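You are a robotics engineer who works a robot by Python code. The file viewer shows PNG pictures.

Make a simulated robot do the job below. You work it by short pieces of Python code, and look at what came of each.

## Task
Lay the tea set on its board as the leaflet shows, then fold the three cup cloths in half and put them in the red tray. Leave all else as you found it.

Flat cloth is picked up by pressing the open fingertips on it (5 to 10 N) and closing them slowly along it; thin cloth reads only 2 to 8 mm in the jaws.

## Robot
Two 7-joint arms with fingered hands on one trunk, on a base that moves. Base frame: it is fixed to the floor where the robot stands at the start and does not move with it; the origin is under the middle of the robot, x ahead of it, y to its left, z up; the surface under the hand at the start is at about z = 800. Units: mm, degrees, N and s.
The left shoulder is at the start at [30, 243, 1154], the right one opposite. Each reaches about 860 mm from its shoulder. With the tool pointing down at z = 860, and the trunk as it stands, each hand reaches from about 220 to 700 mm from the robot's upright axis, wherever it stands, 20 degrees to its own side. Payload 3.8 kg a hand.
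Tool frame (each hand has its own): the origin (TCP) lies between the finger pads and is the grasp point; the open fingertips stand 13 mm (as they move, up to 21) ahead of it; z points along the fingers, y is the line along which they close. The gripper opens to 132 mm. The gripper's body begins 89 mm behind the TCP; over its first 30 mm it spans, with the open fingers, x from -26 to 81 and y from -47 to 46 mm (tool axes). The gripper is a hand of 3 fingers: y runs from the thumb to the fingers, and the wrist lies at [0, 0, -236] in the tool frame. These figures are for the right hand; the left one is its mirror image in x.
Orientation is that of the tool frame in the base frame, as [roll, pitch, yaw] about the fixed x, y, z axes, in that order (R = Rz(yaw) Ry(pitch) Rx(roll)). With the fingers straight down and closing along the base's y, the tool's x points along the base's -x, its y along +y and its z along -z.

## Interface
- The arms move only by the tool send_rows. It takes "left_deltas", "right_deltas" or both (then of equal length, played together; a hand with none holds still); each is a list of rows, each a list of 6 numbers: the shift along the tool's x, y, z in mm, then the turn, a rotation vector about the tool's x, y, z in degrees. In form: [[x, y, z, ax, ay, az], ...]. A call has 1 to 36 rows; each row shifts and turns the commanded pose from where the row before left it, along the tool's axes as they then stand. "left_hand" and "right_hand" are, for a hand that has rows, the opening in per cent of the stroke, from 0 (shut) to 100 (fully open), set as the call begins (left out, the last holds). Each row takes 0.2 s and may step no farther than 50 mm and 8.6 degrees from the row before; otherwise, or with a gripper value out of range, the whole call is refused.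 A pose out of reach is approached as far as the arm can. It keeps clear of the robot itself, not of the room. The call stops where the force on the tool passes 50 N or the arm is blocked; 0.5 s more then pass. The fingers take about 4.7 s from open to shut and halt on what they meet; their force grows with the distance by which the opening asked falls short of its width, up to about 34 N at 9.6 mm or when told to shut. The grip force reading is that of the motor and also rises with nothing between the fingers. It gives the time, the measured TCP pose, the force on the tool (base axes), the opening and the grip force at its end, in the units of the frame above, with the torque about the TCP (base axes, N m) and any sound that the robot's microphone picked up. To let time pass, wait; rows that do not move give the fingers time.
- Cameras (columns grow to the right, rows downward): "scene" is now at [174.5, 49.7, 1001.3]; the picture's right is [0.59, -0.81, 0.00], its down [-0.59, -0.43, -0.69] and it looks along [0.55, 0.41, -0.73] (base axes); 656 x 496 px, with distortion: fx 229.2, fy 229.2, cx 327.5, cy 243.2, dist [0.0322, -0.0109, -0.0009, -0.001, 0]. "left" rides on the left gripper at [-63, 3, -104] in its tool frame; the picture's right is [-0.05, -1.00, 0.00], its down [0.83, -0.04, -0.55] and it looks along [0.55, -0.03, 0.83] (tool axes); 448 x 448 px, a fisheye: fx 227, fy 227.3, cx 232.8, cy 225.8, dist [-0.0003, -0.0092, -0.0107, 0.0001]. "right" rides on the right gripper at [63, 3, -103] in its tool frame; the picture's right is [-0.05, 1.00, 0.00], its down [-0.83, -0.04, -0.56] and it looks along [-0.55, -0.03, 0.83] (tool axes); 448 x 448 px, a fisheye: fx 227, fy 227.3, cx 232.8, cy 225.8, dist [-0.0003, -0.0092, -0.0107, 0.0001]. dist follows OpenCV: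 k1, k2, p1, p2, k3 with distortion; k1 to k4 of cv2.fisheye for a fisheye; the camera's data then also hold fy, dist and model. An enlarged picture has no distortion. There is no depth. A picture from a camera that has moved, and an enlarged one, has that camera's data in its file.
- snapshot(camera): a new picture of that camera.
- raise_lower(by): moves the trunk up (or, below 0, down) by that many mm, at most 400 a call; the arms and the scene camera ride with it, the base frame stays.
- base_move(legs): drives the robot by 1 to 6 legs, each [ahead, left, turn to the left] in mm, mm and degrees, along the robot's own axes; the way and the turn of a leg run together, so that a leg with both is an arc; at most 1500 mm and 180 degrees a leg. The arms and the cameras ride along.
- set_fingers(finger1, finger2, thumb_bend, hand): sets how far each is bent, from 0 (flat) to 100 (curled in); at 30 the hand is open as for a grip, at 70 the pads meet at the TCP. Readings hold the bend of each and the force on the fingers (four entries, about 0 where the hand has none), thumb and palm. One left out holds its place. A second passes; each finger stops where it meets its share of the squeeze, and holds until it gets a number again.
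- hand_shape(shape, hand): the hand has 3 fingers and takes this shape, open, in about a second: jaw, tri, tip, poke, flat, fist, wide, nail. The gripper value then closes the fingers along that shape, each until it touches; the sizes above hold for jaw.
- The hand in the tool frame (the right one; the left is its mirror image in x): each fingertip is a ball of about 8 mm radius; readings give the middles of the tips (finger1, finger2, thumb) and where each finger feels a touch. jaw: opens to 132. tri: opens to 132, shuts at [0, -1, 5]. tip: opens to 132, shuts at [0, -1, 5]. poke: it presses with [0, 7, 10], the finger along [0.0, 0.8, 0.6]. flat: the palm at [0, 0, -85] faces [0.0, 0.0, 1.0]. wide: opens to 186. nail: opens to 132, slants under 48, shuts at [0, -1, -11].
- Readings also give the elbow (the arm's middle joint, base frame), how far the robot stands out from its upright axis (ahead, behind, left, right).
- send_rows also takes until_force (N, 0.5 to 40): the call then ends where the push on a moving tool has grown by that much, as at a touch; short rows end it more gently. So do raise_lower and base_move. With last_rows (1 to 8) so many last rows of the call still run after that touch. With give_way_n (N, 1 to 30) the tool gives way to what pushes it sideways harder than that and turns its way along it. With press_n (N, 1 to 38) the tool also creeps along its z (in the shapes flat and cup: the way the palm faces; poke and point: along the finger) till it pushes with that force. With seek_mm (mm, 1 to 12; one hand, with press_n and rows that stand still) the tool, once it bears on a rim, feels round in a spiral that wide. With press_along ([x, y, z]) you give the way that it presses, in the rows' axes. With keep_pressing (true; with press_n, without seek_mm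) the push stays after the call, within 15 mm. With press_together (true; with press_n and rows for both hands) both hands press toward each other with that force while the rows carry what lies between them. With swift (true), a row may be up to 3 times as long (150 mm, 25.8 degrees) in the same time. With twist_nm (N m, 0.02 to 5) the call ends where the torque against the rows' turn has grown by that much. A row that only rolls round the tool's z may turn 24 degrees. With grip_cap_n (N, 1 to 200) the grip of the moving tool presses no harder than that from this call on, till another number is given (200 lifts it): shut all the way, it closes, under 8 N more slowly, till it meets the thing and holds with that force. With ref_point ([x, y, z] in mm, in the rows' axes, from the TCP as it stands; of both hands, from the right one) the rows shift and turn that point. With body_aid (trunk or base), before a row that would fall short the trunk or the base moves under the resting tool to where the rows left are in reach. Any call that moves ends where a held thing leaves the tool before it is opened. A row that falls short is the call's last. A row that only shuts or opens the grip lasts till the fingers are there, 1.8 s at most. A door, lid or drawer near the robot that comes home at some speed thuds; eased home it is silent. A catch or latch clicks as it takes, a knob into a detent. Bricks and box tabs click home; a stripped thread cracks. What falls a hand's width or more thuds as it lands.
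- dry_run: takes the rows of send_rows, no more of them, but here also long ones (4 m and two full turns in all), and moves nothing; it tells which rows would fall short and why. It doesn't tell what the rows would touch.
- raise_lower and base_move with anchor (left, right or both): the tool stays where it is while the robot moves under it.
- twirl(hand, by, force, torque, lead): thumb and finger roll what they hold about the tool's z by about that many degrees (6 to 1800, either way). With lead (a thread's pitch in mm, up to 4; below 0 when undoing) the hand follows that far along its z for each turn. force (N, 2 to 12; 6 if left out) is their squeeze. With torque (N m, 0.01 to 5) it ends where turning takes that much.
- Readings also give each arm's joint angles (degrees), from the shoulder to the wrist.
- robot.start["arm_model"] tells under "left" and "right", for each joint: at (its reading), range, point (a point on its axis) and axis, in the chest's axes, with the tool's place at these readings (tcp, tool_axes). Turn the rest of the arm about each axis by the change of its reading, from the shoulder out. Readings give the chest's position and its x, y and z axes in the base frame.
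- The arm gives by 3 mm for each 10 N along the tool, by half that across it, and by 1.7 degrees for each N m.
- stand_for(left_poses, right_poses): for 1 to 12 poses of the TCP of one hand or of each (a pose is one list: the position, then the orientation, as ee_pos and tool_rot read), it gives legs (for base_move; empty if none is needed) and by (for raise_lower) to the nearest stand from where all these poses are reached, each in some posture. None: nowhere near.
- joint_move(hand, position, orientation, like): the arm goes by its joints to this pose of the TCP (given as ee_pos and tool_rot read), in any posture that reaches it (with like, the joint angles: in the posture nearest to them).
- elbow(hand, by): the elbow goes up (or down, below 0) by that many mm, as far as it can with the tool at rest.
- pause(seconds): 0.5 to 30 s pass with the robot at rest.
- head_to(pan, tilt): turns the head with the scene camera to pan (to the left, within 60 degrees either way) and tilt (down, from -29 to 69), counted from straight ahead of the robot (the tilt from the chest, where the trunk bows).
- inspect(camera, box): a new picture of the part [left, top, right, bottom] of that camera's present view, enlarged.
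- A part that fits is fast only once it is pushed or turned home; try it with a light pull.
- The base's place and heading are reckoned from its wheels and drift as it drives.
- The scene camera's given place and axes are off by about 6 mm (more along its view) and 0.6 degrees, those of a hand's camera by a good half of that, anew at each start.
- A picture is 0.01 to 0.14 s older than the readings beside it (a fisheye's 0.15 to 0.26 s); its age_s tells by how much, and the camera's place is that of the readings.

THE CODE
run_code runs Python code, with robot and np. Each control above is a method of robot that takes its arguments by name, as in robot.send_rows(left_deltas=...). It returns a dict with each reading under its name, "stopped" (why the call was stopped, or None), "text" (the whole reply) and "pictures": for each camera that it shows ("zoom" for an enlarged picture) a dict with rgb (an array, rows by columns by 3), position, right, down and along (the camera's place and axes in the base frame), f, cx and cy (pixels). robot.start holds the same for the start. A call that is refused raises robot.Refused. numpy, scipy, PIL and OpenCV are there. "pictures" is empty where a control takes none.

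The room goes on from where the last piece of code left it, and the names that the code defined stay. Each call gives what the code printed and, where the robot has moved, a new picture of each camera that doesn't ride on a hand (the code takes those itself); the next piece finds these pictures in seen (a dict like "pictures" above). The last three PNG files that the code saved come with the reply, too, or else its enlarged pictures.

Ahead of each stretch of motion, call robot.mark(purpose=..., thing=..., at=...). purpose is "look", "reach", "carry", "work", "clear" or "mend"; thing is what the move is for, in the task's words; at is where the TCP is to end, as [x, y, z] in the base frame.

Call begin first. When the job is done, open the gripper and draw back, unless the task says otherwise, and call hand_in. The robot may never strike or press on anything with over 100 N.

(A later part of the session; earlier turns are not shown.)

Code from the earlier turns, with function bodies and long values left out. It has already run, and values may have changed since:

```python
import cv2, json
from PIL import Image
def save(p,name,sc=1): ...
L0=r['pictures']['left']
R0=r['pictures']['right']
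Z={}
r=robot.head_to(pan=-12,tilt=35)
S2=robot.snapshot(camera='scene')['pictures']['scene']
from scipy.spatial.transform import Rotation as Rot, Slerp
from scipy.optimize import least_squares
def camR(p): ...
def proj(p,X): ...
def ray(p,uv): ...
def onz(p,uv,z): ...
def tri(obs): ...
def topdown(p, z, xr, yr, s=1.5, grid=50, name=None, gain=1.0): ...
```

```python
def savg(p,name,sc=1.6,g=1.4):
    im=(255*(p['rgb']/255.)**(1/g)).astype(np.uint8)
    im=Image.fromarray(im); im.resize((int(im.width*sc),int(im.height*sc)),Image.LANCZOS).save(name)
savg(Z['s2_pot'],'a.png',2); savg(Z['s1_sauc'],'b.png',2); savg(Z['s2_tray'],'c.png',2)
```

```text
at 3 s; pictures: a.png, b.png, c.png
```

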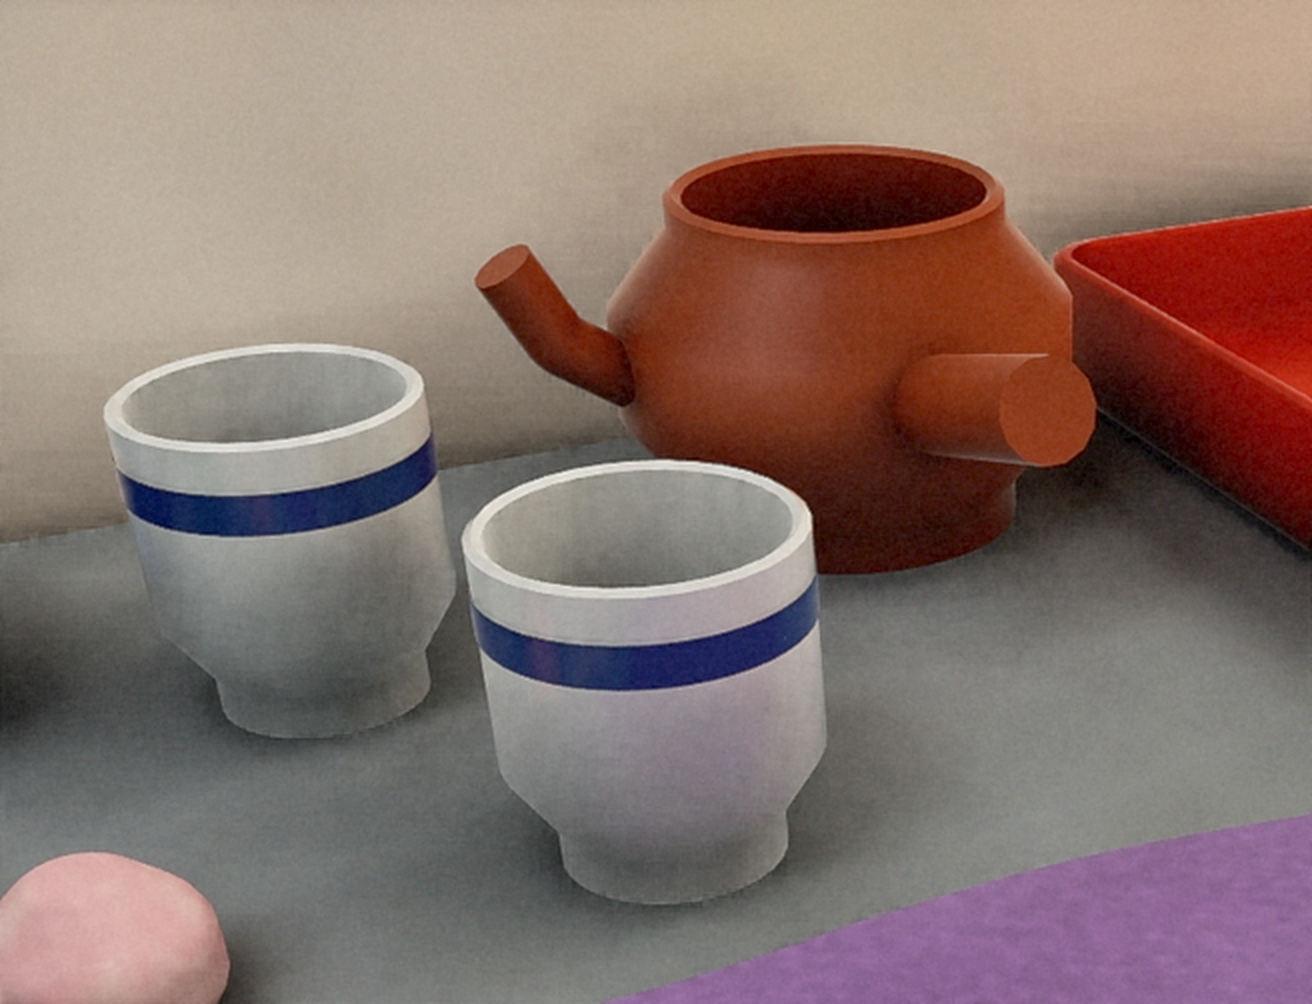

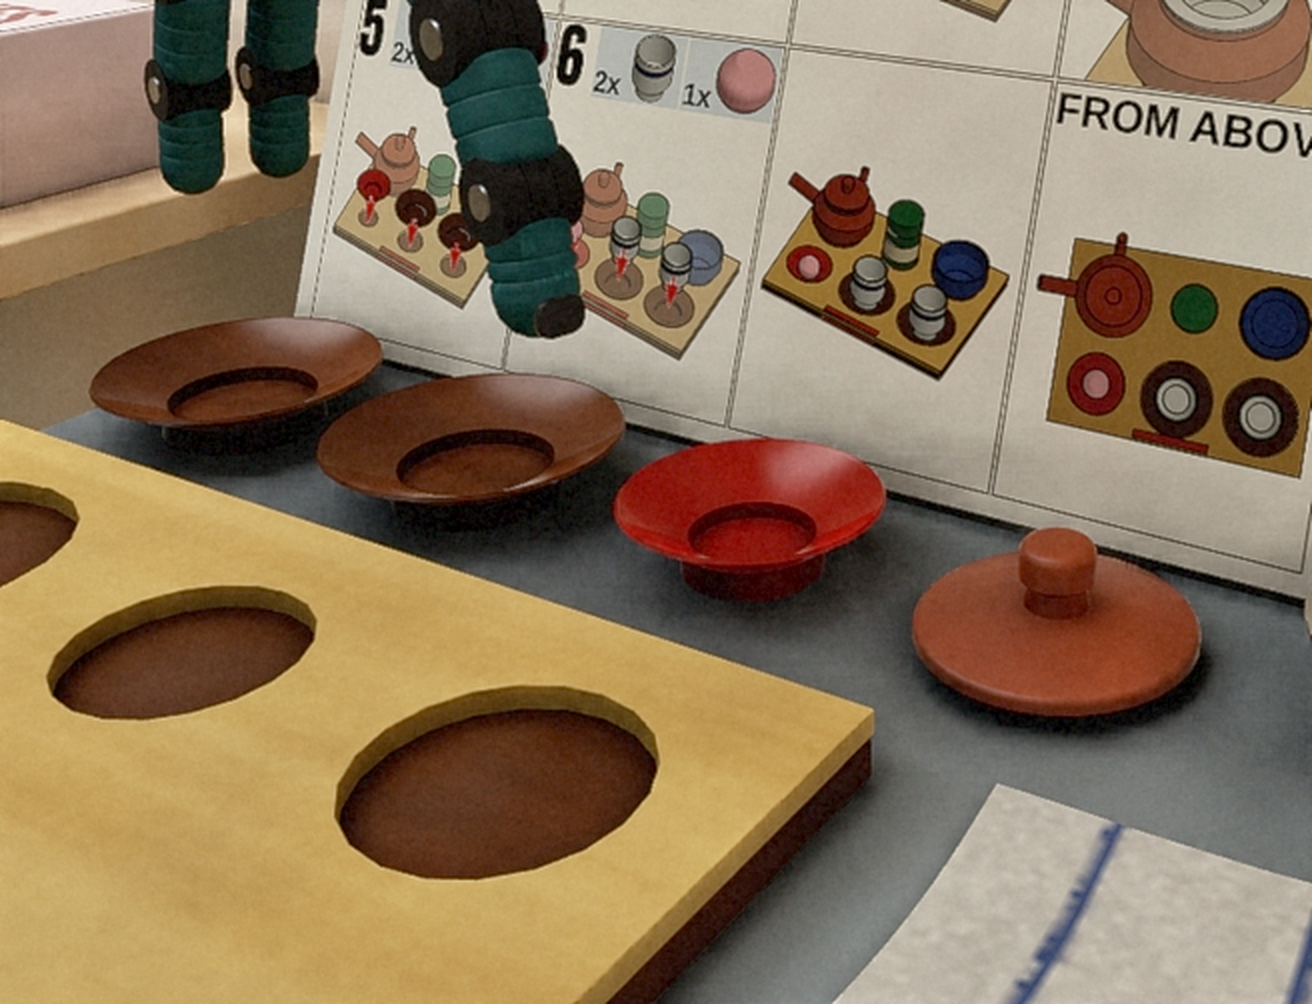

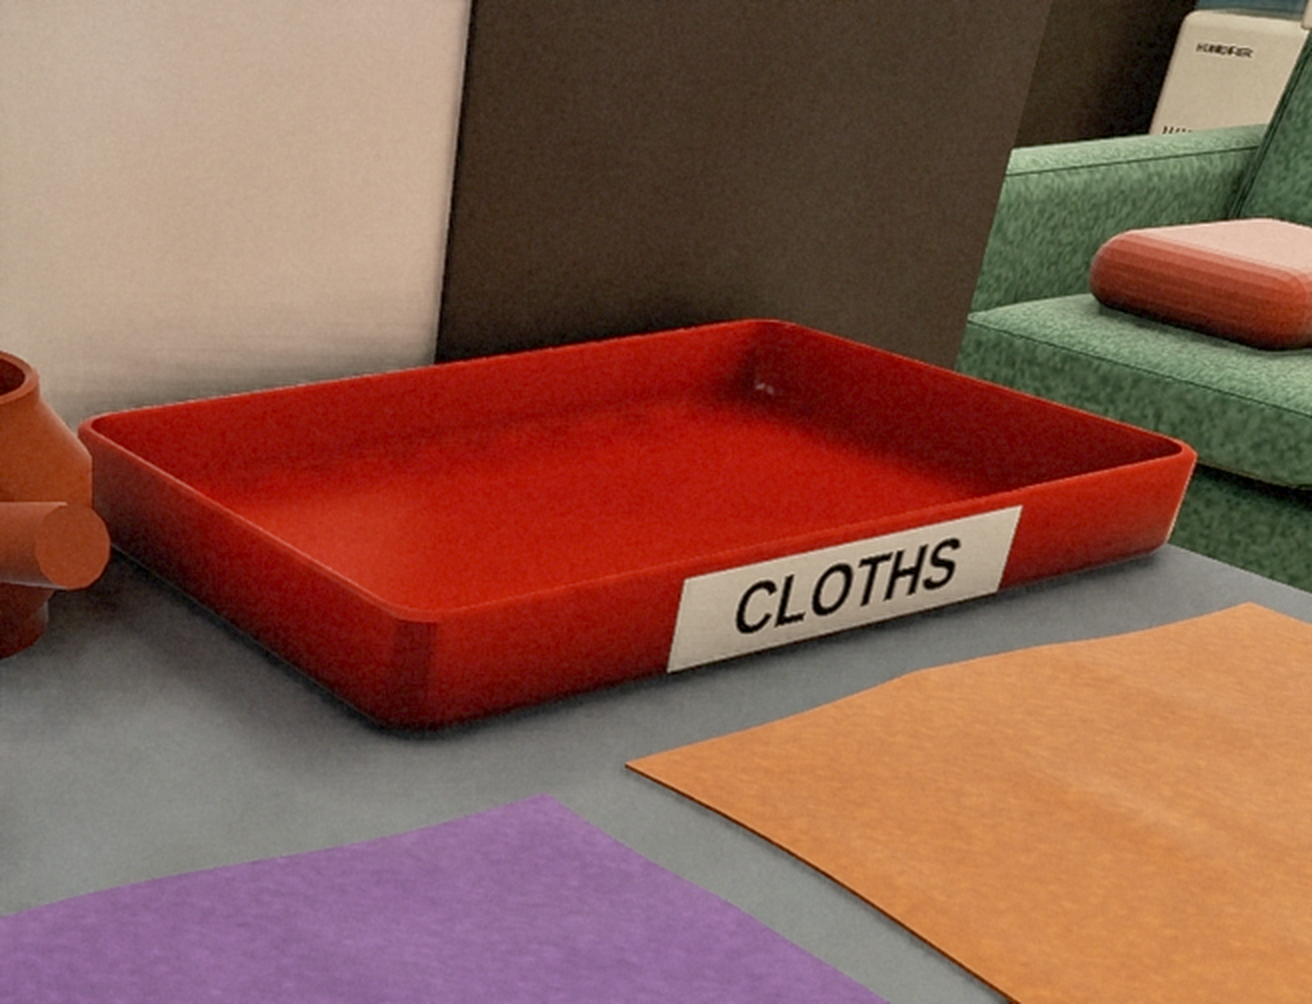

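```python
Z['r0_pot']=robot.inspect(camera='right',box=[160,230,290,350])['pictures']['zoom']; savg(Z['r0_pot'],'a.png',2)
Z['l0_back']=robot.inspect(camera='left',box=[250,230,448,420])['pictures']['zoom']; savg(Z['l0_back'],'b.png',2)
Z['l0_board']=robot.inspect(camera='left',box=[110,90,360,310])['pictures']['zoom']
Z['l0_sauc']=robot.inspect(camera='left',box=[30,0,200,170])['pictures']['zoom']
Z['l0_dish']=robot.inspect(camera='left',box=[190,0,380,110])['pictures']['zoom']
Z['r0_mid']=robot.inspect(camera='right',box=[250,200,360,320])['pictures']['zoom']
savg(Z['s1_board'],'c.png',2)
for k,v in Z.items(): print(k,v['rgb'].shape,round(v['f']),round(v['cx']),round(v['cy']),v['along'])
print(onz(R0,[[203,50],[245,35]],30))
```

```text
s1_mid (502, 656, 3) 725 55 25 [ 0.6825  0.6839 -0.2578]
s1_sauc (502, 656, 3) 842 482 70 [ 0.6825  0.6839 -0.2578]
s1_board (502, 656, 3) 496 650 -34 [ 0.6825  0.6839 -0.2578]
s1_cups (502, 656, 3) 659 -290 -71 [ 0.6825  0.6839 -0.2578]
s2_pot (502, 656, 3) 1157 565 517 [ 0.8016 -0.1691 -0.5735]
s2_tray (502, 656, 3) 892 68 514 [ 0.8016 -0.1691 -0.5735]
s2_mid (502, 656, 3) 706 892 306 [ 0.8016 -0.1691 -0.5735]
r0_pot (448, 448, 3) 677 252 2 [ 0.5474 -0.033  -0.8362]
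l0_back (448, 448, 3) 211 -4 -4 [-0.556  -0.021  -0.8308]
l0_board (448, 448, 3) 309 219 278 [-0.556  -0.021  -0.8308]
l0_sauc (448, 448, 3) 224 481 481 [-0.556  -0.021  -0.8308]
l0_dish (448, 448, 3) 182 57 390 [-0.556  -0.021  -0.8308]
r0_mid (448, 448, 3) 712 -44 91 [ 0.5474 -0.033  -0.8362]
[[  77.87801624 -111.7370756    30.        ]
 [  12.7742739    79.13734746   30.        ]]
at 3 s; pictures: a.png, b.png, c.png
```

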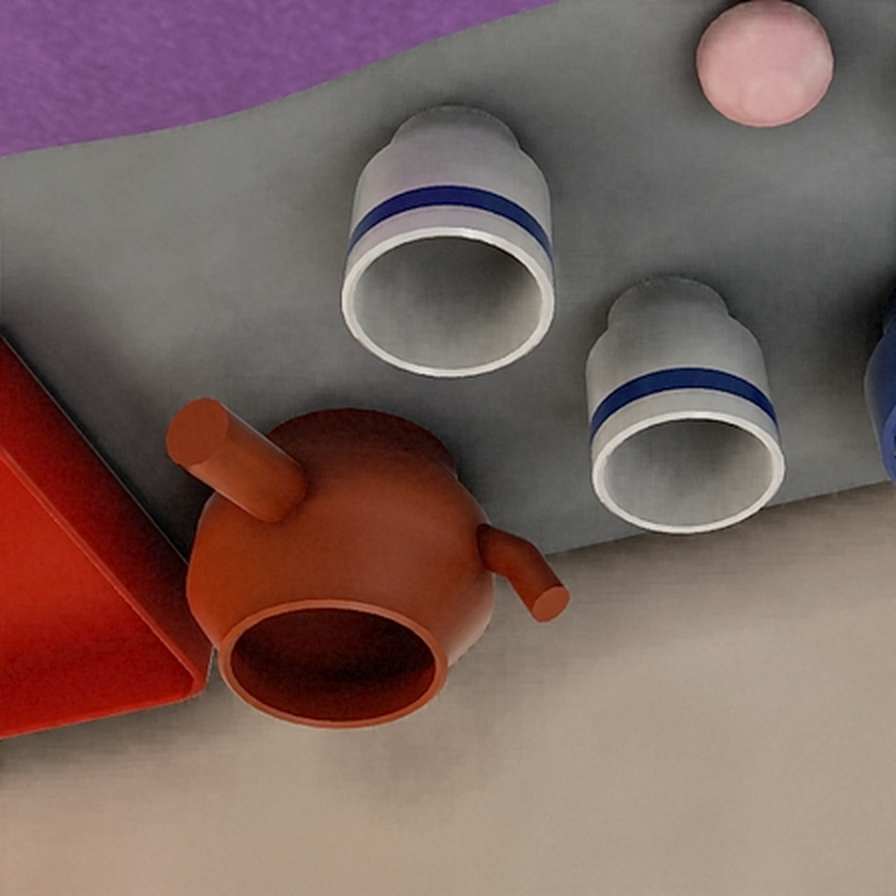

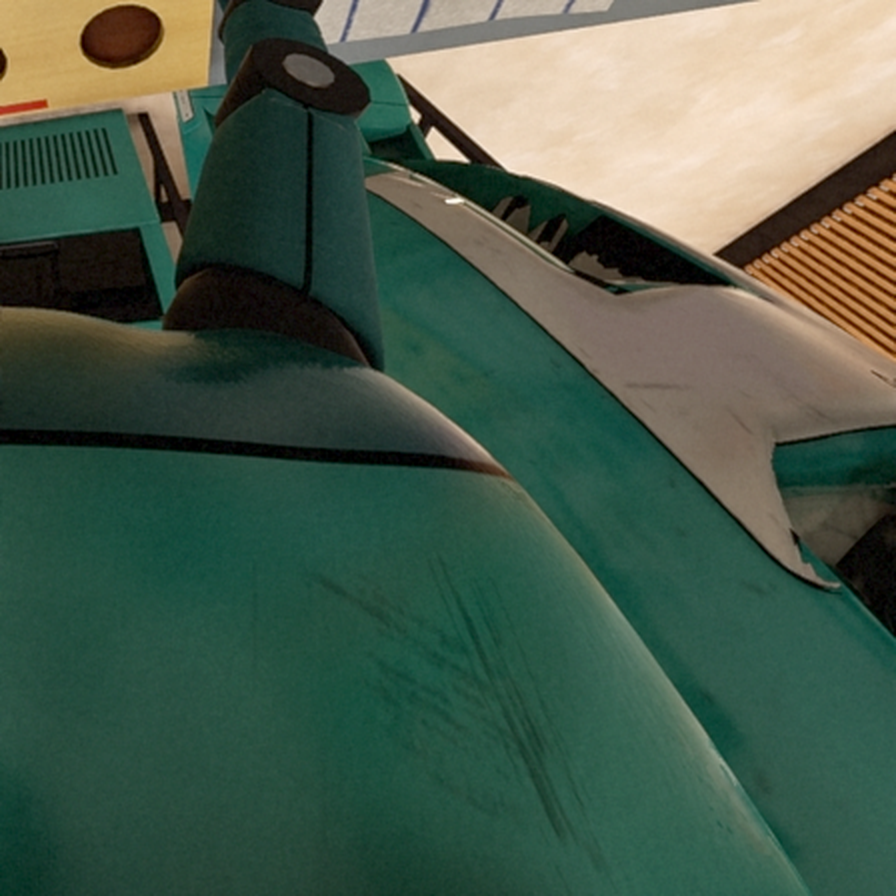

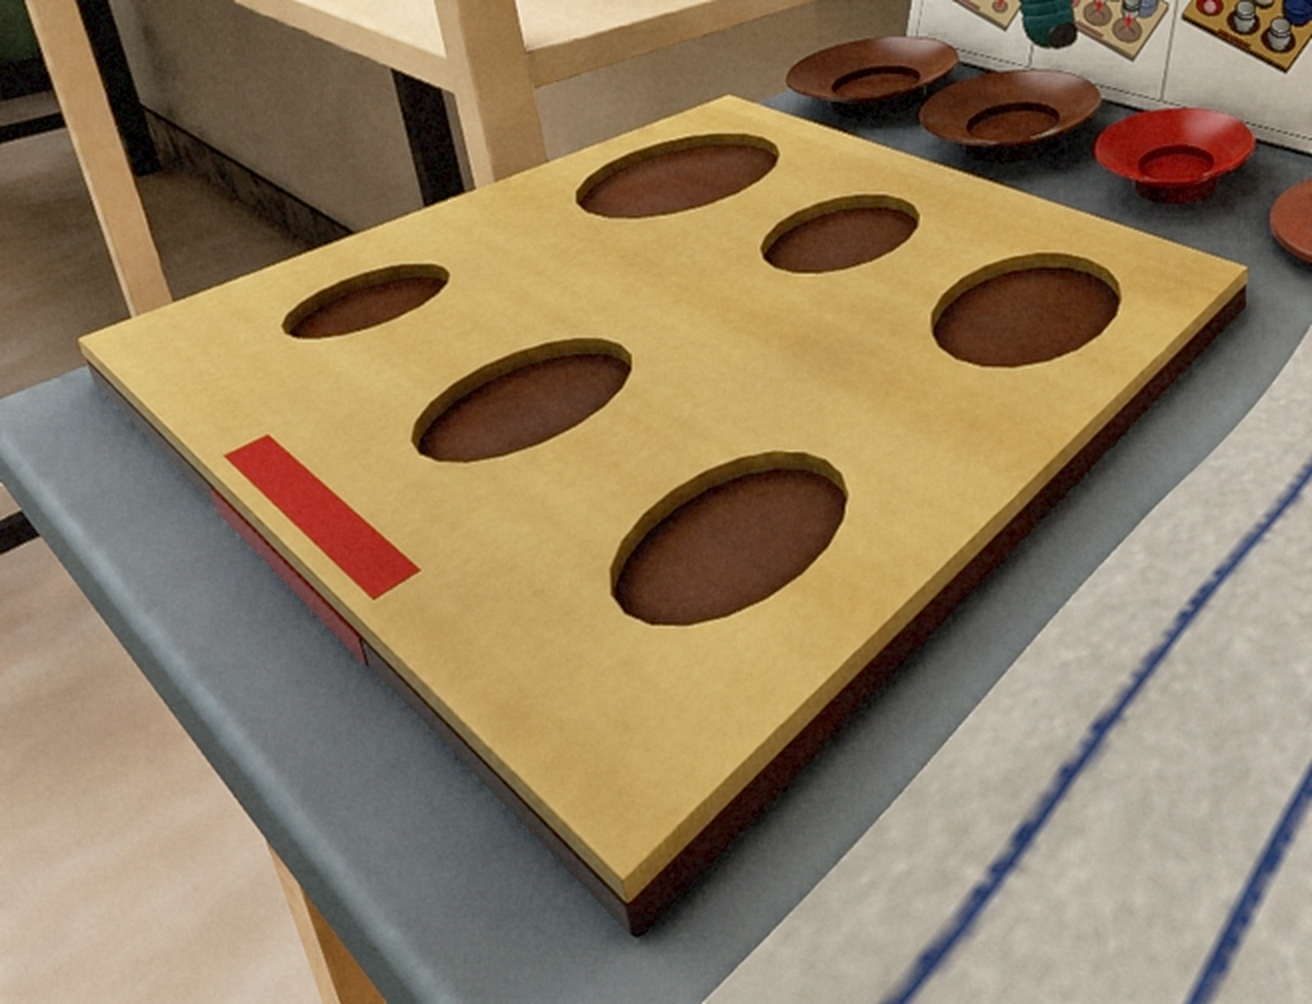

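```python
TH=np.linspace(0,2*np.pi,240,endpoint=False)
def circ(c,r,th=TH): return np.stack([c[0]+r*np.cos(th),c[1]+r*np.sin(th),np.full_like(th,c[2])],-1)
def cdist(p,c,r,pts):
    uv=proj(p,circ(c,r)); pts=np.asarray(pts,float)
    d=np.linalg.norm(pts[:,None]-uv[None],axis=2); i=d.argmin(1)
    t=uv[(i+1)%len(uv)]-uv[i-1]; t/=np.maximum(np.linalg.norm(t,axis=1)[:,None],1e-9)
    e=pts-uv[i]; return e[:,0]*t[:,1]-e[:,1]*t[:,0]
def un(pts,s=2): return (np.array(pts,float)+.5)/s-.5
def fitc(obs,x0,fix={}):
    names=['x','y','z','r']; free=[i for i,n in enumerate(names) if n not in fix]
    x0=np.array(x0,float)
    for i,n in enumerate(names):
        if n in fix: x0[i]=fix[n]
    def f(q):
        x=x0.copy(); x[free]=q
        return np.concatenate([cdist(p,x[:3],x[3],pts)*np.linalg.norm(x[:3]-p['position'])/p['f'] for p,pts in obs])
    s=least_squares(f,x0[free],loss='soft_l1',f_scale=0.7,diff_step=1e-4); x=x0.copy(); x[free]=s.x
    return x.round(1),round(float(np.sqrt(np.mean(s.fun**2))),2)
OB={
'pot_rim':([('s2_pot',un([(663,200),(1004,192),(835,144),(835,243)])),('r0_pot',un([(217,660),(448,668),(335,598),(335,728)]))],[720,-60,880,35]),
'cupA_rim':([('s2_pot',un([(104,415),(424,380),(300,343),(230,452)])),('r0_pot',un([(591,470),(786,468),(688,411),(688,533)]))],[650,50,860,28]),
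'cupB_rim':([('s2_pot',un([(462,545),(813,515),(660,459),(620,598)])),('r0_pot',un([(341,300),(555,302),(450,226),(447,377)]))],[570,-15,860,28]),
'cupB_foot':([('s2_pot',un([(563,865),(670,905),(787,850),(610,897),(740,893)])),('r0_pot',un([(393,138),(452,104),(519,138),(420,112),(490,112)]))],[570,-15,800,20]),
'cupA_foot':([('s2_pot',un([(220,705),(300,738),(429,680),(380,724)])),('r0_pot',un([(608,315),(668,277),(728,310),(635,285),(700,283)]))],[650,50,800,20]),
'pot_foot':([('s2_pot',un([(850,574),(950,562),(1015,515)])),('r0_pot',un([(290,422),(355,408),(420,425),(455,465)]))],[720,-60,800,35]),
}
for k,(o,x0) in OB.items(): print(k,*fitc([(Z[n],p) for n,p in o],x0))
print('handle end',tri([(Z['s2_pot'],un([(1047,410)])),(Z['r0_pot'],un([(198,432)]))]))
print('spout end',tri([(Z['s2_pot'],un([(502,267)])),(Z['r0_pot'],un([(550,603)]))]))
print('sweet',tri([(S2,[(224.5,235.5)]),(Z['r0_pot'],un([(765,62)]))]))
savg(Z['l0_board'],'a.png',2.4); savg(Z['r0_mid'],'b.png',2); savg(Z['s2_mid'],'c.png',2)
```

```text
pot_rim [-211.1  -92.8 1146.8   47.7] 0.0
cupA_rim [-231.5  -27.2 1473.5  -49.6] 0.0
cupB_rim [-155.6   68.7 1585.1  -51.1] 0.0
cupB_foot [561.8 -14.  811.3  19.8] 0.26
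cupA_foot [-210.4   -3.  1352.3 -111.3] 0.0
pot_foot [ 140.3  -83.7 1328.1  142.9] 0.0
handle end (array([611.6, -89.6, 867.1]), array([1.1, 1.1]))
spout end (array([674. ,   7.4, 881.5]), array([0.4, 0.4]))
sweet (array([520.1,  72.5, 826.3]), array([1.3, 1.3]))
at 3 s; pictures: a.png, b.png, c.png
```

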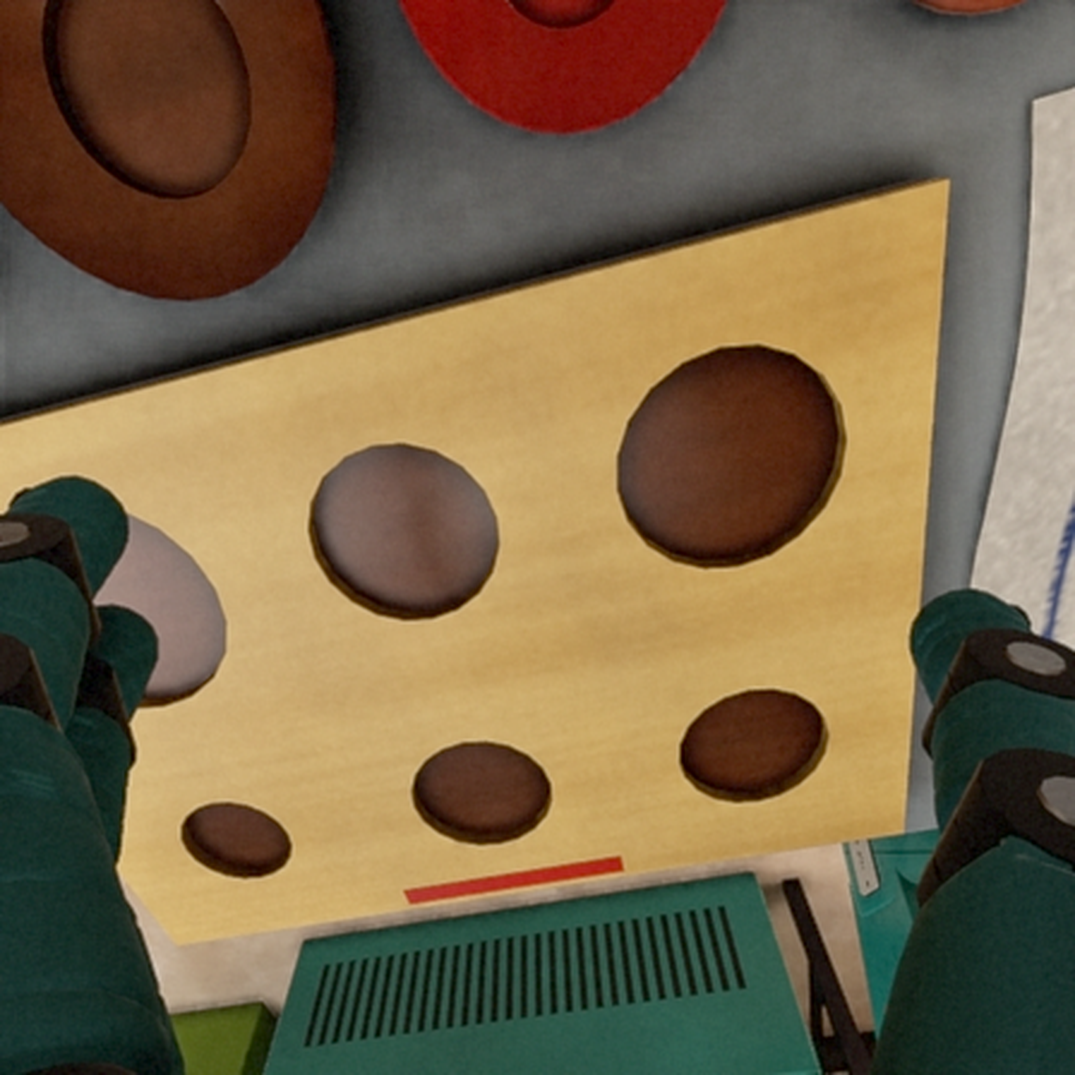

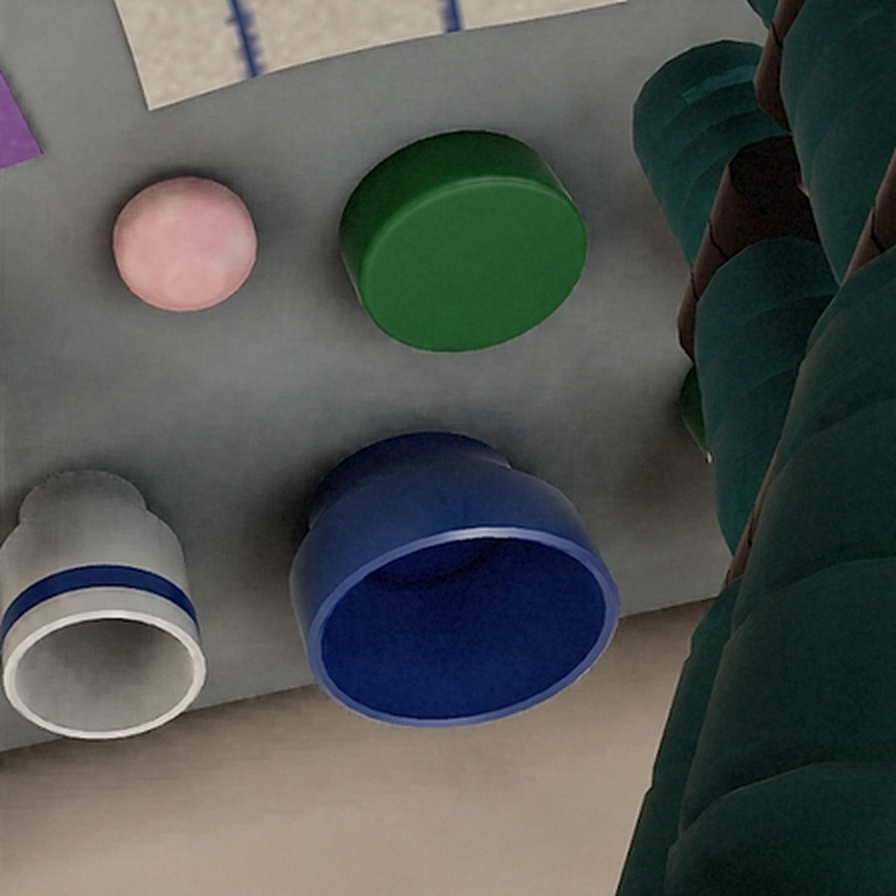

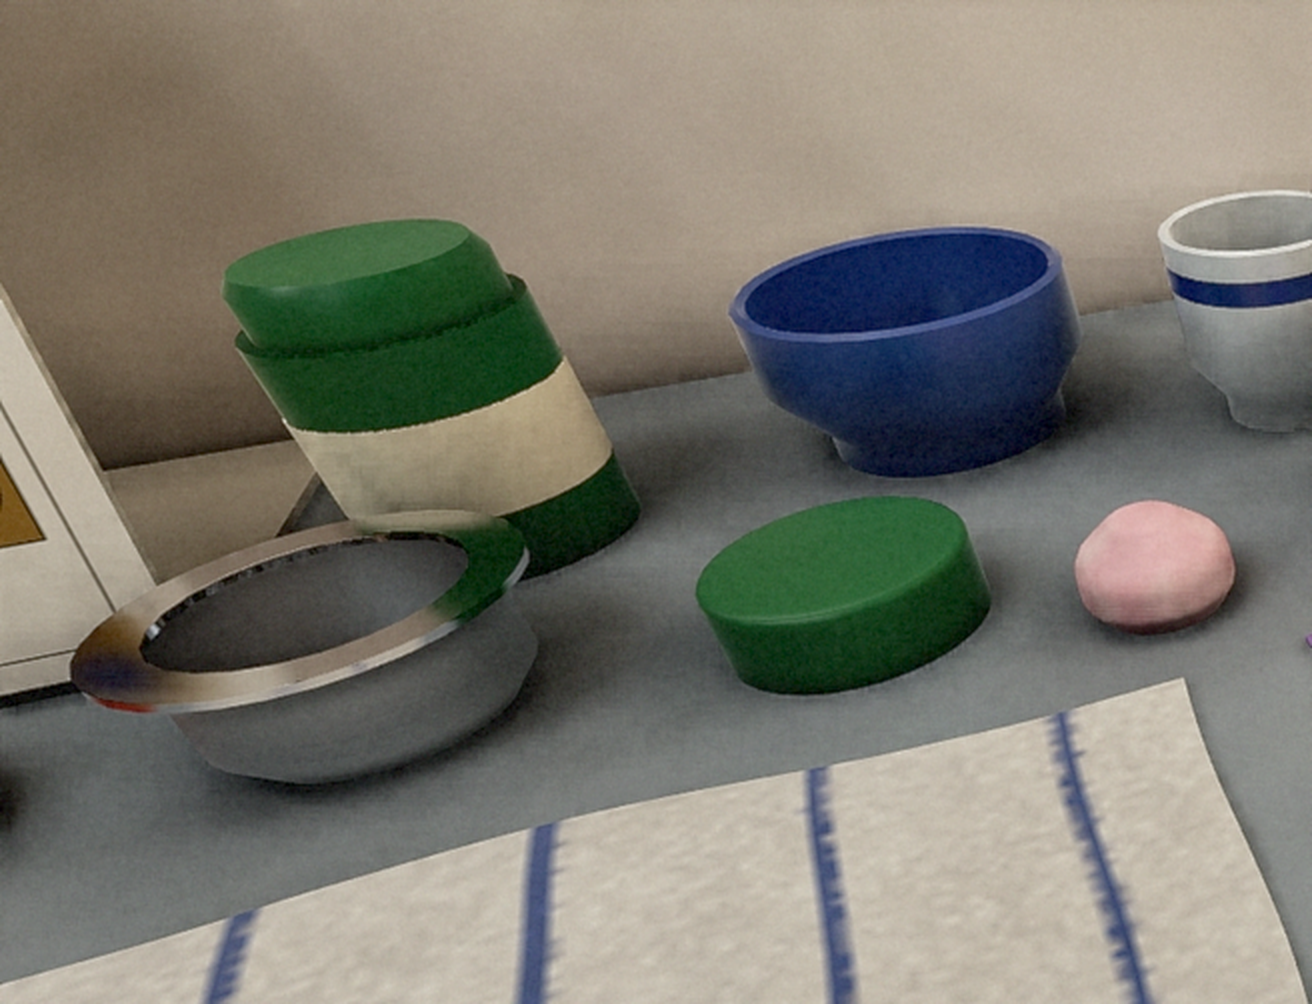

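```python
def cres(p,c,r,pts):
    pts=np.asarray(pts,float).reshape(-1,2)
    def g(q): 
        P=onz(p,q,c[2]).reshape(-1,3); return np.hypot(P[:,0]-c[0],P[:,1]-c[1])-r
    e=g(pts); gx=g(pts+[.5,0])-g(pts-[.5,0]); gy=g(pts+[0,.5])-g(pts-[0,.5])
    return e/np.maximum(np.hypot(gx,gy),1e-6)*np.linalg.norm(np.array(c[:3])-p['position'])/p['f']
def fitc(obs,x0,fix={}):
    names=['x','y','z','r']; free=[i for i,n in enumerate(names) if n not in fix]
    x0=np.array(x0,float)
    for i,n in enumerate(names):
        if n in fix: x0[i]=fix[n]
    def f(q,simple):
        x=x0.copy(); x[free]=q
        if simple:
            o=[]
            for p,pts in obs:
                P=onz(p,pts,x[2]).reshape(-1,3); o.append(np.hypot(P[:,0]-x[0],P[:,1]-x[1])-x[3])
            return np.concatenate(o)
        return np.concatenate([cres(p,x[:3],x[3],pts) for p,pts in obs])
    lo=x0[free]-np.array([80,80,45,30])[free]; hi=x0[free]+np.array([80,80,45,30])[free]
    s=least_squares(f,x0[free],bounds=(lo,hi),args=(True,))
    s=least_squares(f,s.x,bounds=(lo,hi),args=(False,),loss='soft_l1',f_scale=0.7); x=x0.copy(); x[free]=s.x
    return x.round(1),round(float(np.sqrt(np.mean(s.fun**2))),2)
u24=lambda p:un(p,2.4); u16=lambda p:un(p,1.6)
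Z['L0']=L0; Z['R0']=R0
OB.update({
'bowl_rim':([('s2_mid',un([(729,313),(1062,258),(950,227),(830,341),(800,256)])),('r0_mid',un([(307,645),(620,608),(490,527),(440,727)])),('s1_mid',u16([(699,275),(982,338),(770,246),(900,361)]))],[630,150,860,45]),
'clid_top':([('s2_mid',un([(696,592),(965,525),(880,496),(780,620)])),('r0_mid',un([(358,280),(587,245),(490,177),(450,352)])),('s1_mid',u16([(637,485),(856,543),(705,450),(790,574)]))],[530,145,830,30]),
'caddy_top':([('s2_mid',un([(223,280),(470,232),(410,219),(300,285)])),('s1_mid',u16([(455,175),(587,183),(510,153),(530,199)]))],[600,265,890,25]),
'strainer':([('s2_mid',un([(70,665),(528,548),(430,511),(170,706),(380,657)])),('s1_mid',u16([(324,358),(551,405),(400,323),(470,437)]))],[520,250,840,38]),
'plid':([('s1_sauc',un([(912,625),(1201,635),(1060,714)])),('L0',un([(603,66),(737,108),(655,22),(688,148)]))],[490,347,820,38]),
'dish':([('s1_sauc',un([(614,510),(887,495),(775,438),(740,570)])),('L0',un([(398,94),(571,92),(485,21),(490,168)]))],[460,444,830,40]),
'sauc1':([('s1_sauc',un([(317,456),(625,420),(510,374),(430,503)])),('L0',un([(196,178),(369,150),(297,77),(272,254)]))],[430,548,825,48]),
'sauc2':([('s1_sauc',un([(90,388),(383,352),(285,317),(185,428)])),('L0',un([(76,250),(184,240),(135,171),(130,321)]))],[400,645,825,48]),
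'hBR':([('s1_board',un([(931,325),(1122,294),(1050,253),(1000,367)])),('l0_board',u24([(617,470),(846,435),(752,345),(712,568)]))],[345,385,820,35]),
'hBM':([('s1_board',un([(761,251),(919,213),(865,194),(810,273)])),('l0_board',u24([(309,520),(499,535),(397,443),(412,619)]))],[315,485,820,30]),
'hBL':([('s1_board',un([(576,201),(779,150),(720,134),(630,218)])),('l0_board',u24([(227,635),(135,517),(160,707),(200,570)]))],[285,590,820,38]),
'hFR':([('s1_board',un([(610,580),(848,495),(780,452),(670,626)])),('l0_board',u24([(680,755),(828,735),(768,688),(742,802)]))],[235,355,820,28]),
'hFM':([('s1_board',un([(411,440),(633,360),(575,338),(460,462)])),('l0_board',u24([(413,790),(552,792),(480,741),(485,844)]))],[205,458,820,28]),
'hFL':([('s1_board',un([(282,327),(449,274),(405,263),(315,339)])),('l0_board',u24([(181,832),(291,846),(228,802),(245,878)]))],[175,560,820,22]),
})
F0={}
for k,(o,x0) in OB.items(): F0[k]=fitc([(Z[n],p) for n,p in o],x0); print(k,*F0[k])
print('board BR',tri([(Z['s1_board'],un([(1247,267)])),(Z['l0_board'],u24([(949,180)]))]))
print('board FR',tri([(Z['s1_board'],un([(625,878)])),(Z['l0_board'],u24([(905,833)]))]))
print('board FL',tri([(Z['s1_board'],un([(79,339)])),(Z['l0_board'],u24([(178,944)]))]))
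print('cloth BL',tri([(Z['s1_sauc'],un([(996,785)])),(Z['l0_board'],u24([(1033,100)]))]))
print('cloth BR',tri([(Z['s2_mid'],un([(1184,678)])),(Z['r0_mid'],un([(149,110)]))]))
```

```text
pot_rim [696.1 -59.7 886.   34.9] 1.11
cupA_rim [623.5  48.  876.4  27. ] 0.45
cupB_rim [559.3 -14.2 872.6  27.4] 0.45
cupB_foot [561.8 -14.  811.4  19.8] 0.26
cupA_foot [626.2  48.6 816.9  19.1] 0.77
pot_foot [703.2 -60.7 813.7  37.2] 0.59
bowl_rim [618.5 144.7 868.3  41.6] 2.97
clid_top [530.  144.4 827.8  28.5] 3.25
caddy_top [560.1 230.6 904.6  21.1] 3.2
strainer [493.6 227.2 855.   35.6] 1.54
plid [489.9 346.2 802.9  40.1] 1.27
dish [461.8 444.7 816.5  40.8] 1.32
sauc1 [426.7 546.5 815.9  49.2] 1.67
sauc2 [395.4 656.3 815.3  49.9] 2.35
hBR [339.9 382.6 813.1  35.7] 0.65
hBM [309.  486.2 813.7  31.9] 1.25
hBL [274.  595.9 812.5  43.8] 1.53
hFR [225.5 349.7 812.5  29.7] 0.68
hFM [192.5 457.8 814.1  29.9] 1.38
hFL [157.7 566.5 814.5  24.3] 1.83
board BR (array([417.3, 341.8, 813.2]), array([0.7, 0.7]))
board FR (array([182.3, 272.7, 812.2]), array([0.2, 0.2]))
board FL (array([ 81.2, 609.7, 812.9]), array([2., 2.]))
cloth BL (array([436. , 317.6, 794.6]), array([0.8, 0.8]))
cloth BR (array([488.2,  64.2, 813.8]), array([1.6, 1.6]))
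at 3 s; pictures: none, as the robot has not moved
```

```python
AM=robot.start['arm_model']
def Rrpy(a): return Rot.from_euler('xyz',a,degrees=True).as_matrix()
def rpy(R): return Rot.from_matrix(R).as_euler('xyz',degrees=True)
def Rz(d): return Rot.from_euler('z',d,degrees=True).as_matrix()
def Ry(d): return Rot.from_euler('y',d,degrees=True).as_matrix()
def Rx(d): return Rot.from_euler('x',d,degrees=True).as_matrix()
def down(yaw,tilt=0,tdir=None):
    # yaw: heading of tool x axis; tilt: fingers lean toward heading tdir
    R=Rz(yaw)@Rx(180)
    if tilt: R=Rz(tdir)@Ry(-tilt)@Rz(-tdir)@R
    return R
ST=r if 'left_ee_pos' in r else robot.start
def fk(h,q,st,full=False):
    m=AM[h]; R=np.eye(3); t=np.zeros(3); pts=[]
    for i in range(7):
        p=np.array(m['point'][i]); a=np.array(m['axis'][i]); a=a/np.linalg.norm(a)
        pts.append(R@p+t)
        Ri=Rot.from_rotvec(a*np.radians(q[i]-m['at'][i])).as_matrix()
        t=t+R@(p-Ri@p); R=R@Ri
    C=np.array(st['chest axes']).T; c=np.array(st['chest position'])
    P=C@(R@np.array(m['tcp'])+t)+c; O=C@R@np.array(m['tool_axes']).T
    if full: return P,O,np.array(pts)@C.T+c
    return P,O
for h in ['left','right']:
    P,O,pts=fk(h,robot.start[h+'_joint angles'],robot.start,True); print(P.round(1),rpy(O).round(1)); print(pts.round(0))
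TY=16.6
def uv2xy(u,v): return (Rz(TY)@np.array([u,v,0]))[:2]
def xy2uv(p): return (Rz(-TY)@np.array([p[0],p[1],0]))[:2]
def pose(p,R): return [float(x) for x in p]+[float(x) for x in rpy(R)]
for yaw in [0,-30,-60,30,180]:
    print(yaw,robot.stand_for(left_poses=[pose([705,-60,850],down(yaw)),pose([274,596,860],down(yaw-50))]))
print(robot.stand_for(left_poses=[pose([705,-60,850],down(0))]))
print(robot.stand_for(right_poses=[pose([705,-60,850],down(180))]))
print(robot.stand_for(left_poses=[pose([630,148,850],down(16)),pose([600,255,860],down(16)),pose([274,596,860],down(16)),pose([158,566,830],down(16)),pose([225,350,830],down(16))]))
pb=Z['l0_back']
for q in un([(720,255),(896,370),(560,185),(450,160),(620,290),(780,440)]):
    d=ray(pb,q)[0]; print([ (pb['position']+d*(y-pb['position'][1])/d[1]).round(0) for y in (0,80,150)])
```

```text
[350.9 446.6 938.6] [ 1.795e+02 -1.000e-01  1.799e+02]
[[  25.  174. 1155.]
 [  30.  243. 1154.]
 [  37.  334. 1186.]
 [  82.  546. 1256.]
 [ 178.  530. 1235.]
 [ 351.  444. 1175.]
 [ 351.  445. 1120.]]
[ 369.9   11.6 1014.3] [-179.7   -0.5  179.9]
[[  25. -174. 1155.]
 [  50. -234. 1177.]
 [ 140. -258. 1200.]
 [ 359. -286. 1257.]
 [ 382. -189. 1260.]
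 [ 372.   13. 1251.]
 [ 371.   12. 1196.]]
0 {'stopped': None, 'text': 'legs: [[225.0, -75.0, 0.0]]\nby: 0.0', 'legs': [[225.0, -75.0, 0.0]], 'by': 0.0, 'pictures': {}}
-30 {'stopped': None, 'text': 'legs: [[225.0, -75.0, 0.0]]\nby: 0.0', 'legs': [[225.0, -75.0, 0.0]], 'by': 0.0, 'pictures': {}}
-60 {'stopped': None, 'text': 'legs: [[225.0, -75.0, 0.0]]\nby: 0.0', 'legs': [[225.0, -75.0, 0.0]], 'by': 0.0, 'pictures': {}}
30 {'stopped': None, 'text': 'legs: [[225.0, -75.0, 0.0]]\nby: 0.0', 'legs': [[225.0, -75.0, 0.0]], 'by': 0.0, 'pictures': {}}
180 {'stopped': None, 'text': 'legs: [[225.0, -75.0, 0.0]]\nby: 0.0', 'legs': [[225.0, -75.0, 0.0]], 'by': 0.0, 'pictures': {}}
{'stopped': None, 'text': 'legs: [[225.0, -150.0, 0.0]]\nby: 0.0', 'legs': [[225.0, -150.0, 0.0]], 'by': 0.0, 'pictures': {}}
{'stopped': None, 'text': 'legs: [[150.0, 0.0, 0.0], [0.0, 0.0, 15.0]]\nby: 0.0', 'legs': [[150.0, 0.0, 0.0], [0.0, 0.0, 15.0]], 'by': 0.0, 'pictures': {}}
{'stopped': None, 'text': 'legs: [[75.0, -75.0, 0.0], [0.0, 0.0, -15.0]]\nby: 0.0', 'legs': [[75.0, -75.0, 0.0], [0.0, 0.0, -15.0]], 'by': 0.0, 'pictures': {}}
[array([165.,   0., 917.]), array([210.,  80., 940.]), array([248., 150., 959.])]
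[array([172.,   0., 972.]), array([215.,  80., 984.]), array([253., 150., 996.])]
[array([134.,  -0., 853.]), array([184.,  80., 887.]), array([228., 150., 917.])]
[array([ 83.,   0., 796.]), array([142.,  80., 840.]), array([194., 150., 879.])]
[array([104.,   0., 912.]), array([159.,  80., 935.]), array([208., 150., 956.])]
[array([103.,   0., 984.]), array([159.,  80., 994.]), array([ 207.,  150., 1004.])]
at 3 s; pictures: scene
```

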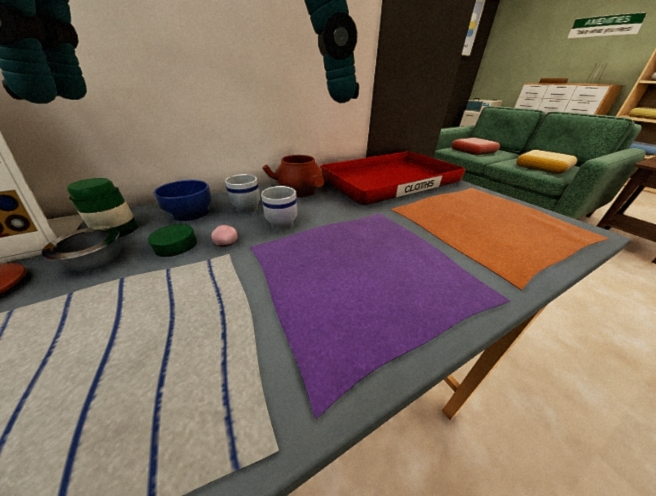

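```python
robot.mark(purpose='look',thing='room between the robot and the table',at=[351,446,939])
r=robot.head_to(pan=15,tilt=69)
S3=robot.snapshot(camera='scene')['pictures']['scene']
print({k:v for k,v in S3.items() if k!='rgb'})
savg(S3,'a.png',2)
topdown(S3,800,(-50,550),(-400,600),1.2,name='b.png',gain=1.3)
```

```text
{'position': array([177.2,  18.8, 986.7]), 'right': array([ 0.2578, -0.9662,  0.    ]), 'down': array([-0.8122, -0.2168, -0.5415]), 'along': array([ 0.5232,  0.1396, -0.8407]), 'f': 229.2, 'cx': 327.5, 'cy': 243.2, 'fy': 229.2, 'dist': array([ 0.0322, -0.0109, -0.0009, -0.001 ,  0.    ]), 'model': 'radial', 'age_s': 0.07}
at 4 s; pictures: scene, a.png, b.png
```

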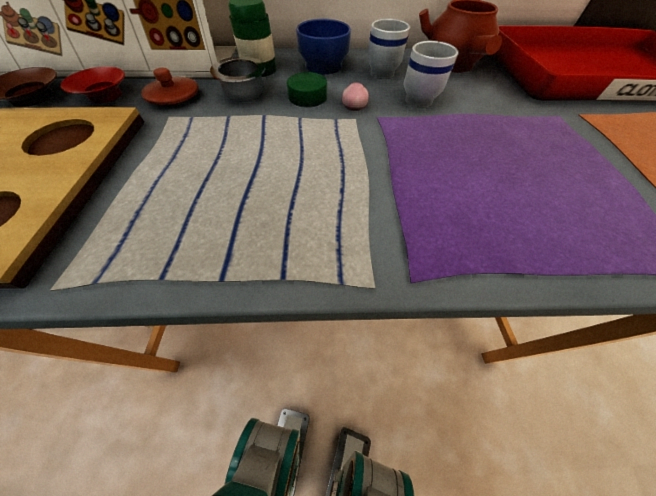

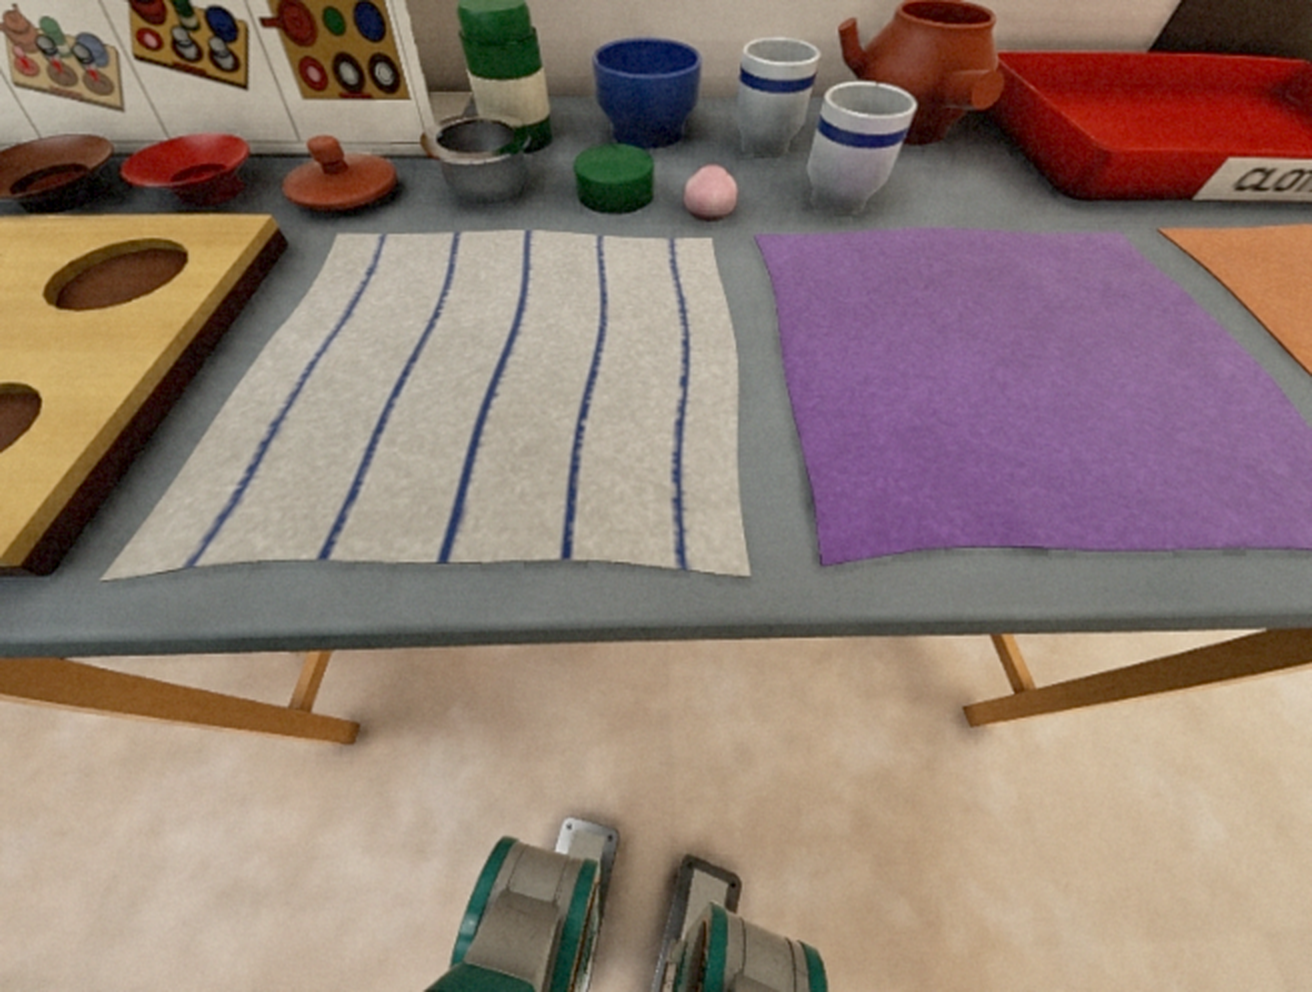

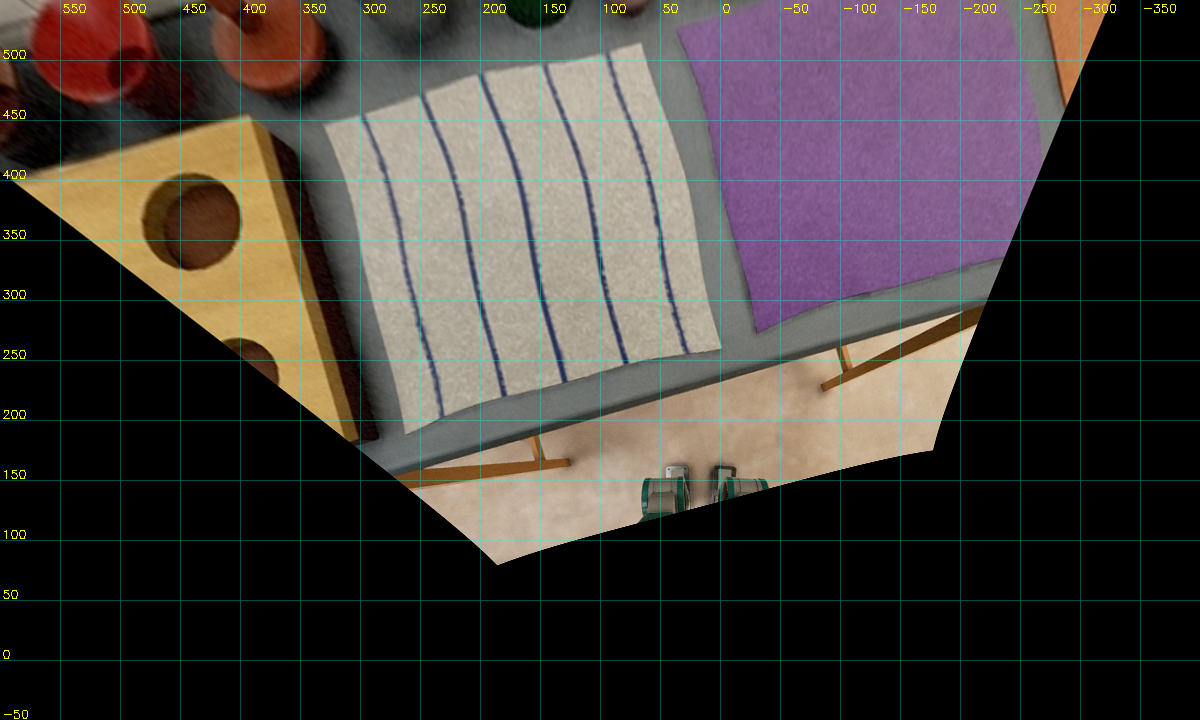

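```python
STATE={'st':r}
CMD={h:(np.array(r[h+'_ee_pos'],float),Rrpy(r[h+'_tool_rot'])) for h in ['left','right']}
def rows_from(P0,R0_,poses):
    rows=[]; P,R=P0,R0_
    for Pn,Rn in poses:
        rows.append([float(x) for x in np.r_[R.T@(np.array(Pn)-P),np.degrees(Rot.from_matrix(R.T@Rn).as_rotvec())]]); P,R=np.array(Pn,float),Rn
    return rows
def lin(P0,R0_,P1,R1,step=40,astep=8.0,n=None):
    P1=np.array(P1,float); rv=Rot.from_matrix(R0_.T@R1).as_rotvec()
    if n is None: n=int(max(1,np.ceil(np.linalg.norm(P1-P0)/step),np.ceil(np.degrees(np.linalg.norm(rv))/astep)))
    return [(P0+(P1-P0)*t,R0_@Rot.from_rotvec(rv*t).as_matrix()) for t in np.arange(1,n+1)/n]
def dry(h,poses,start=None):
    P,R=start or CMD[h]
    return robot.dry_run(**{h+'_deltas':rows_from(P,R,poses)})['text']
def rel(p,b):
    return Rz(-b[2])@(np.array(p,float)-[b[0],b[1],0])
for b in [(108,-119,0),(125,-170,0),(95,-60,-12)]:
    print('== base',b)
    for yaw in (-115+0,-25,):
        p=rel([700,-60,852],b); y=yaw-b[2]
        P0=CMD['left'][0]
        ps=[(P0+[30,-60,40],down(180+(y+180)/2)),(np.array([450,300,990.]),down(y)),(p+[0,0,110],down(y)),(p,down(y))]
        print(yaw,dry('left',ps))
```

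```text
== base (108, -119, 0)
-115 every row is in reach
left fingertips at the last pose, as now bent (base frame): [[530.0, 101.0, 847.0], [520.0, 79.0, 847.0], [660.0, 27.0, 848.0]]
-25 every row is in reach
left fingertips at the last pose, as now bent (base frame): [[550.0, -3.0, 847.0], [572.0, -13.0, 847.0], [624.0, 127.0, 848.0]]
== base (125, -170, 0)
-115 every row is in reach
left fingertips at the last pose, as now bent (base frame): [[513.0, 152.0, 847.0], [503.0, 130.0, 847.0], [643.0, 78.0, 848.0]]
-25 every row is in reach
left fingertips at the last pose, as now bent (base frame): [[533.0, 48.0, 847.0], [555.0, 38.0, 847.0], [607.0, 178.0, 848.0]]
== base (95, -60, -12)
-115 every row is in reach
left fingertips at the last pose, as now bent (base frame): [[522.0, 154.0, 847.0], [517.0, 131.0, 847.0], [665.0, 109.0, 848.0]]
-25 every row is in reach
left fingertips at the last pose, as now bent (base frame): [[564.0, 56.0, 847.0], [587.0, 51.0, 847.0], [609.0, 199.0, 848.0]]
at 4 s; pictures: scene
```

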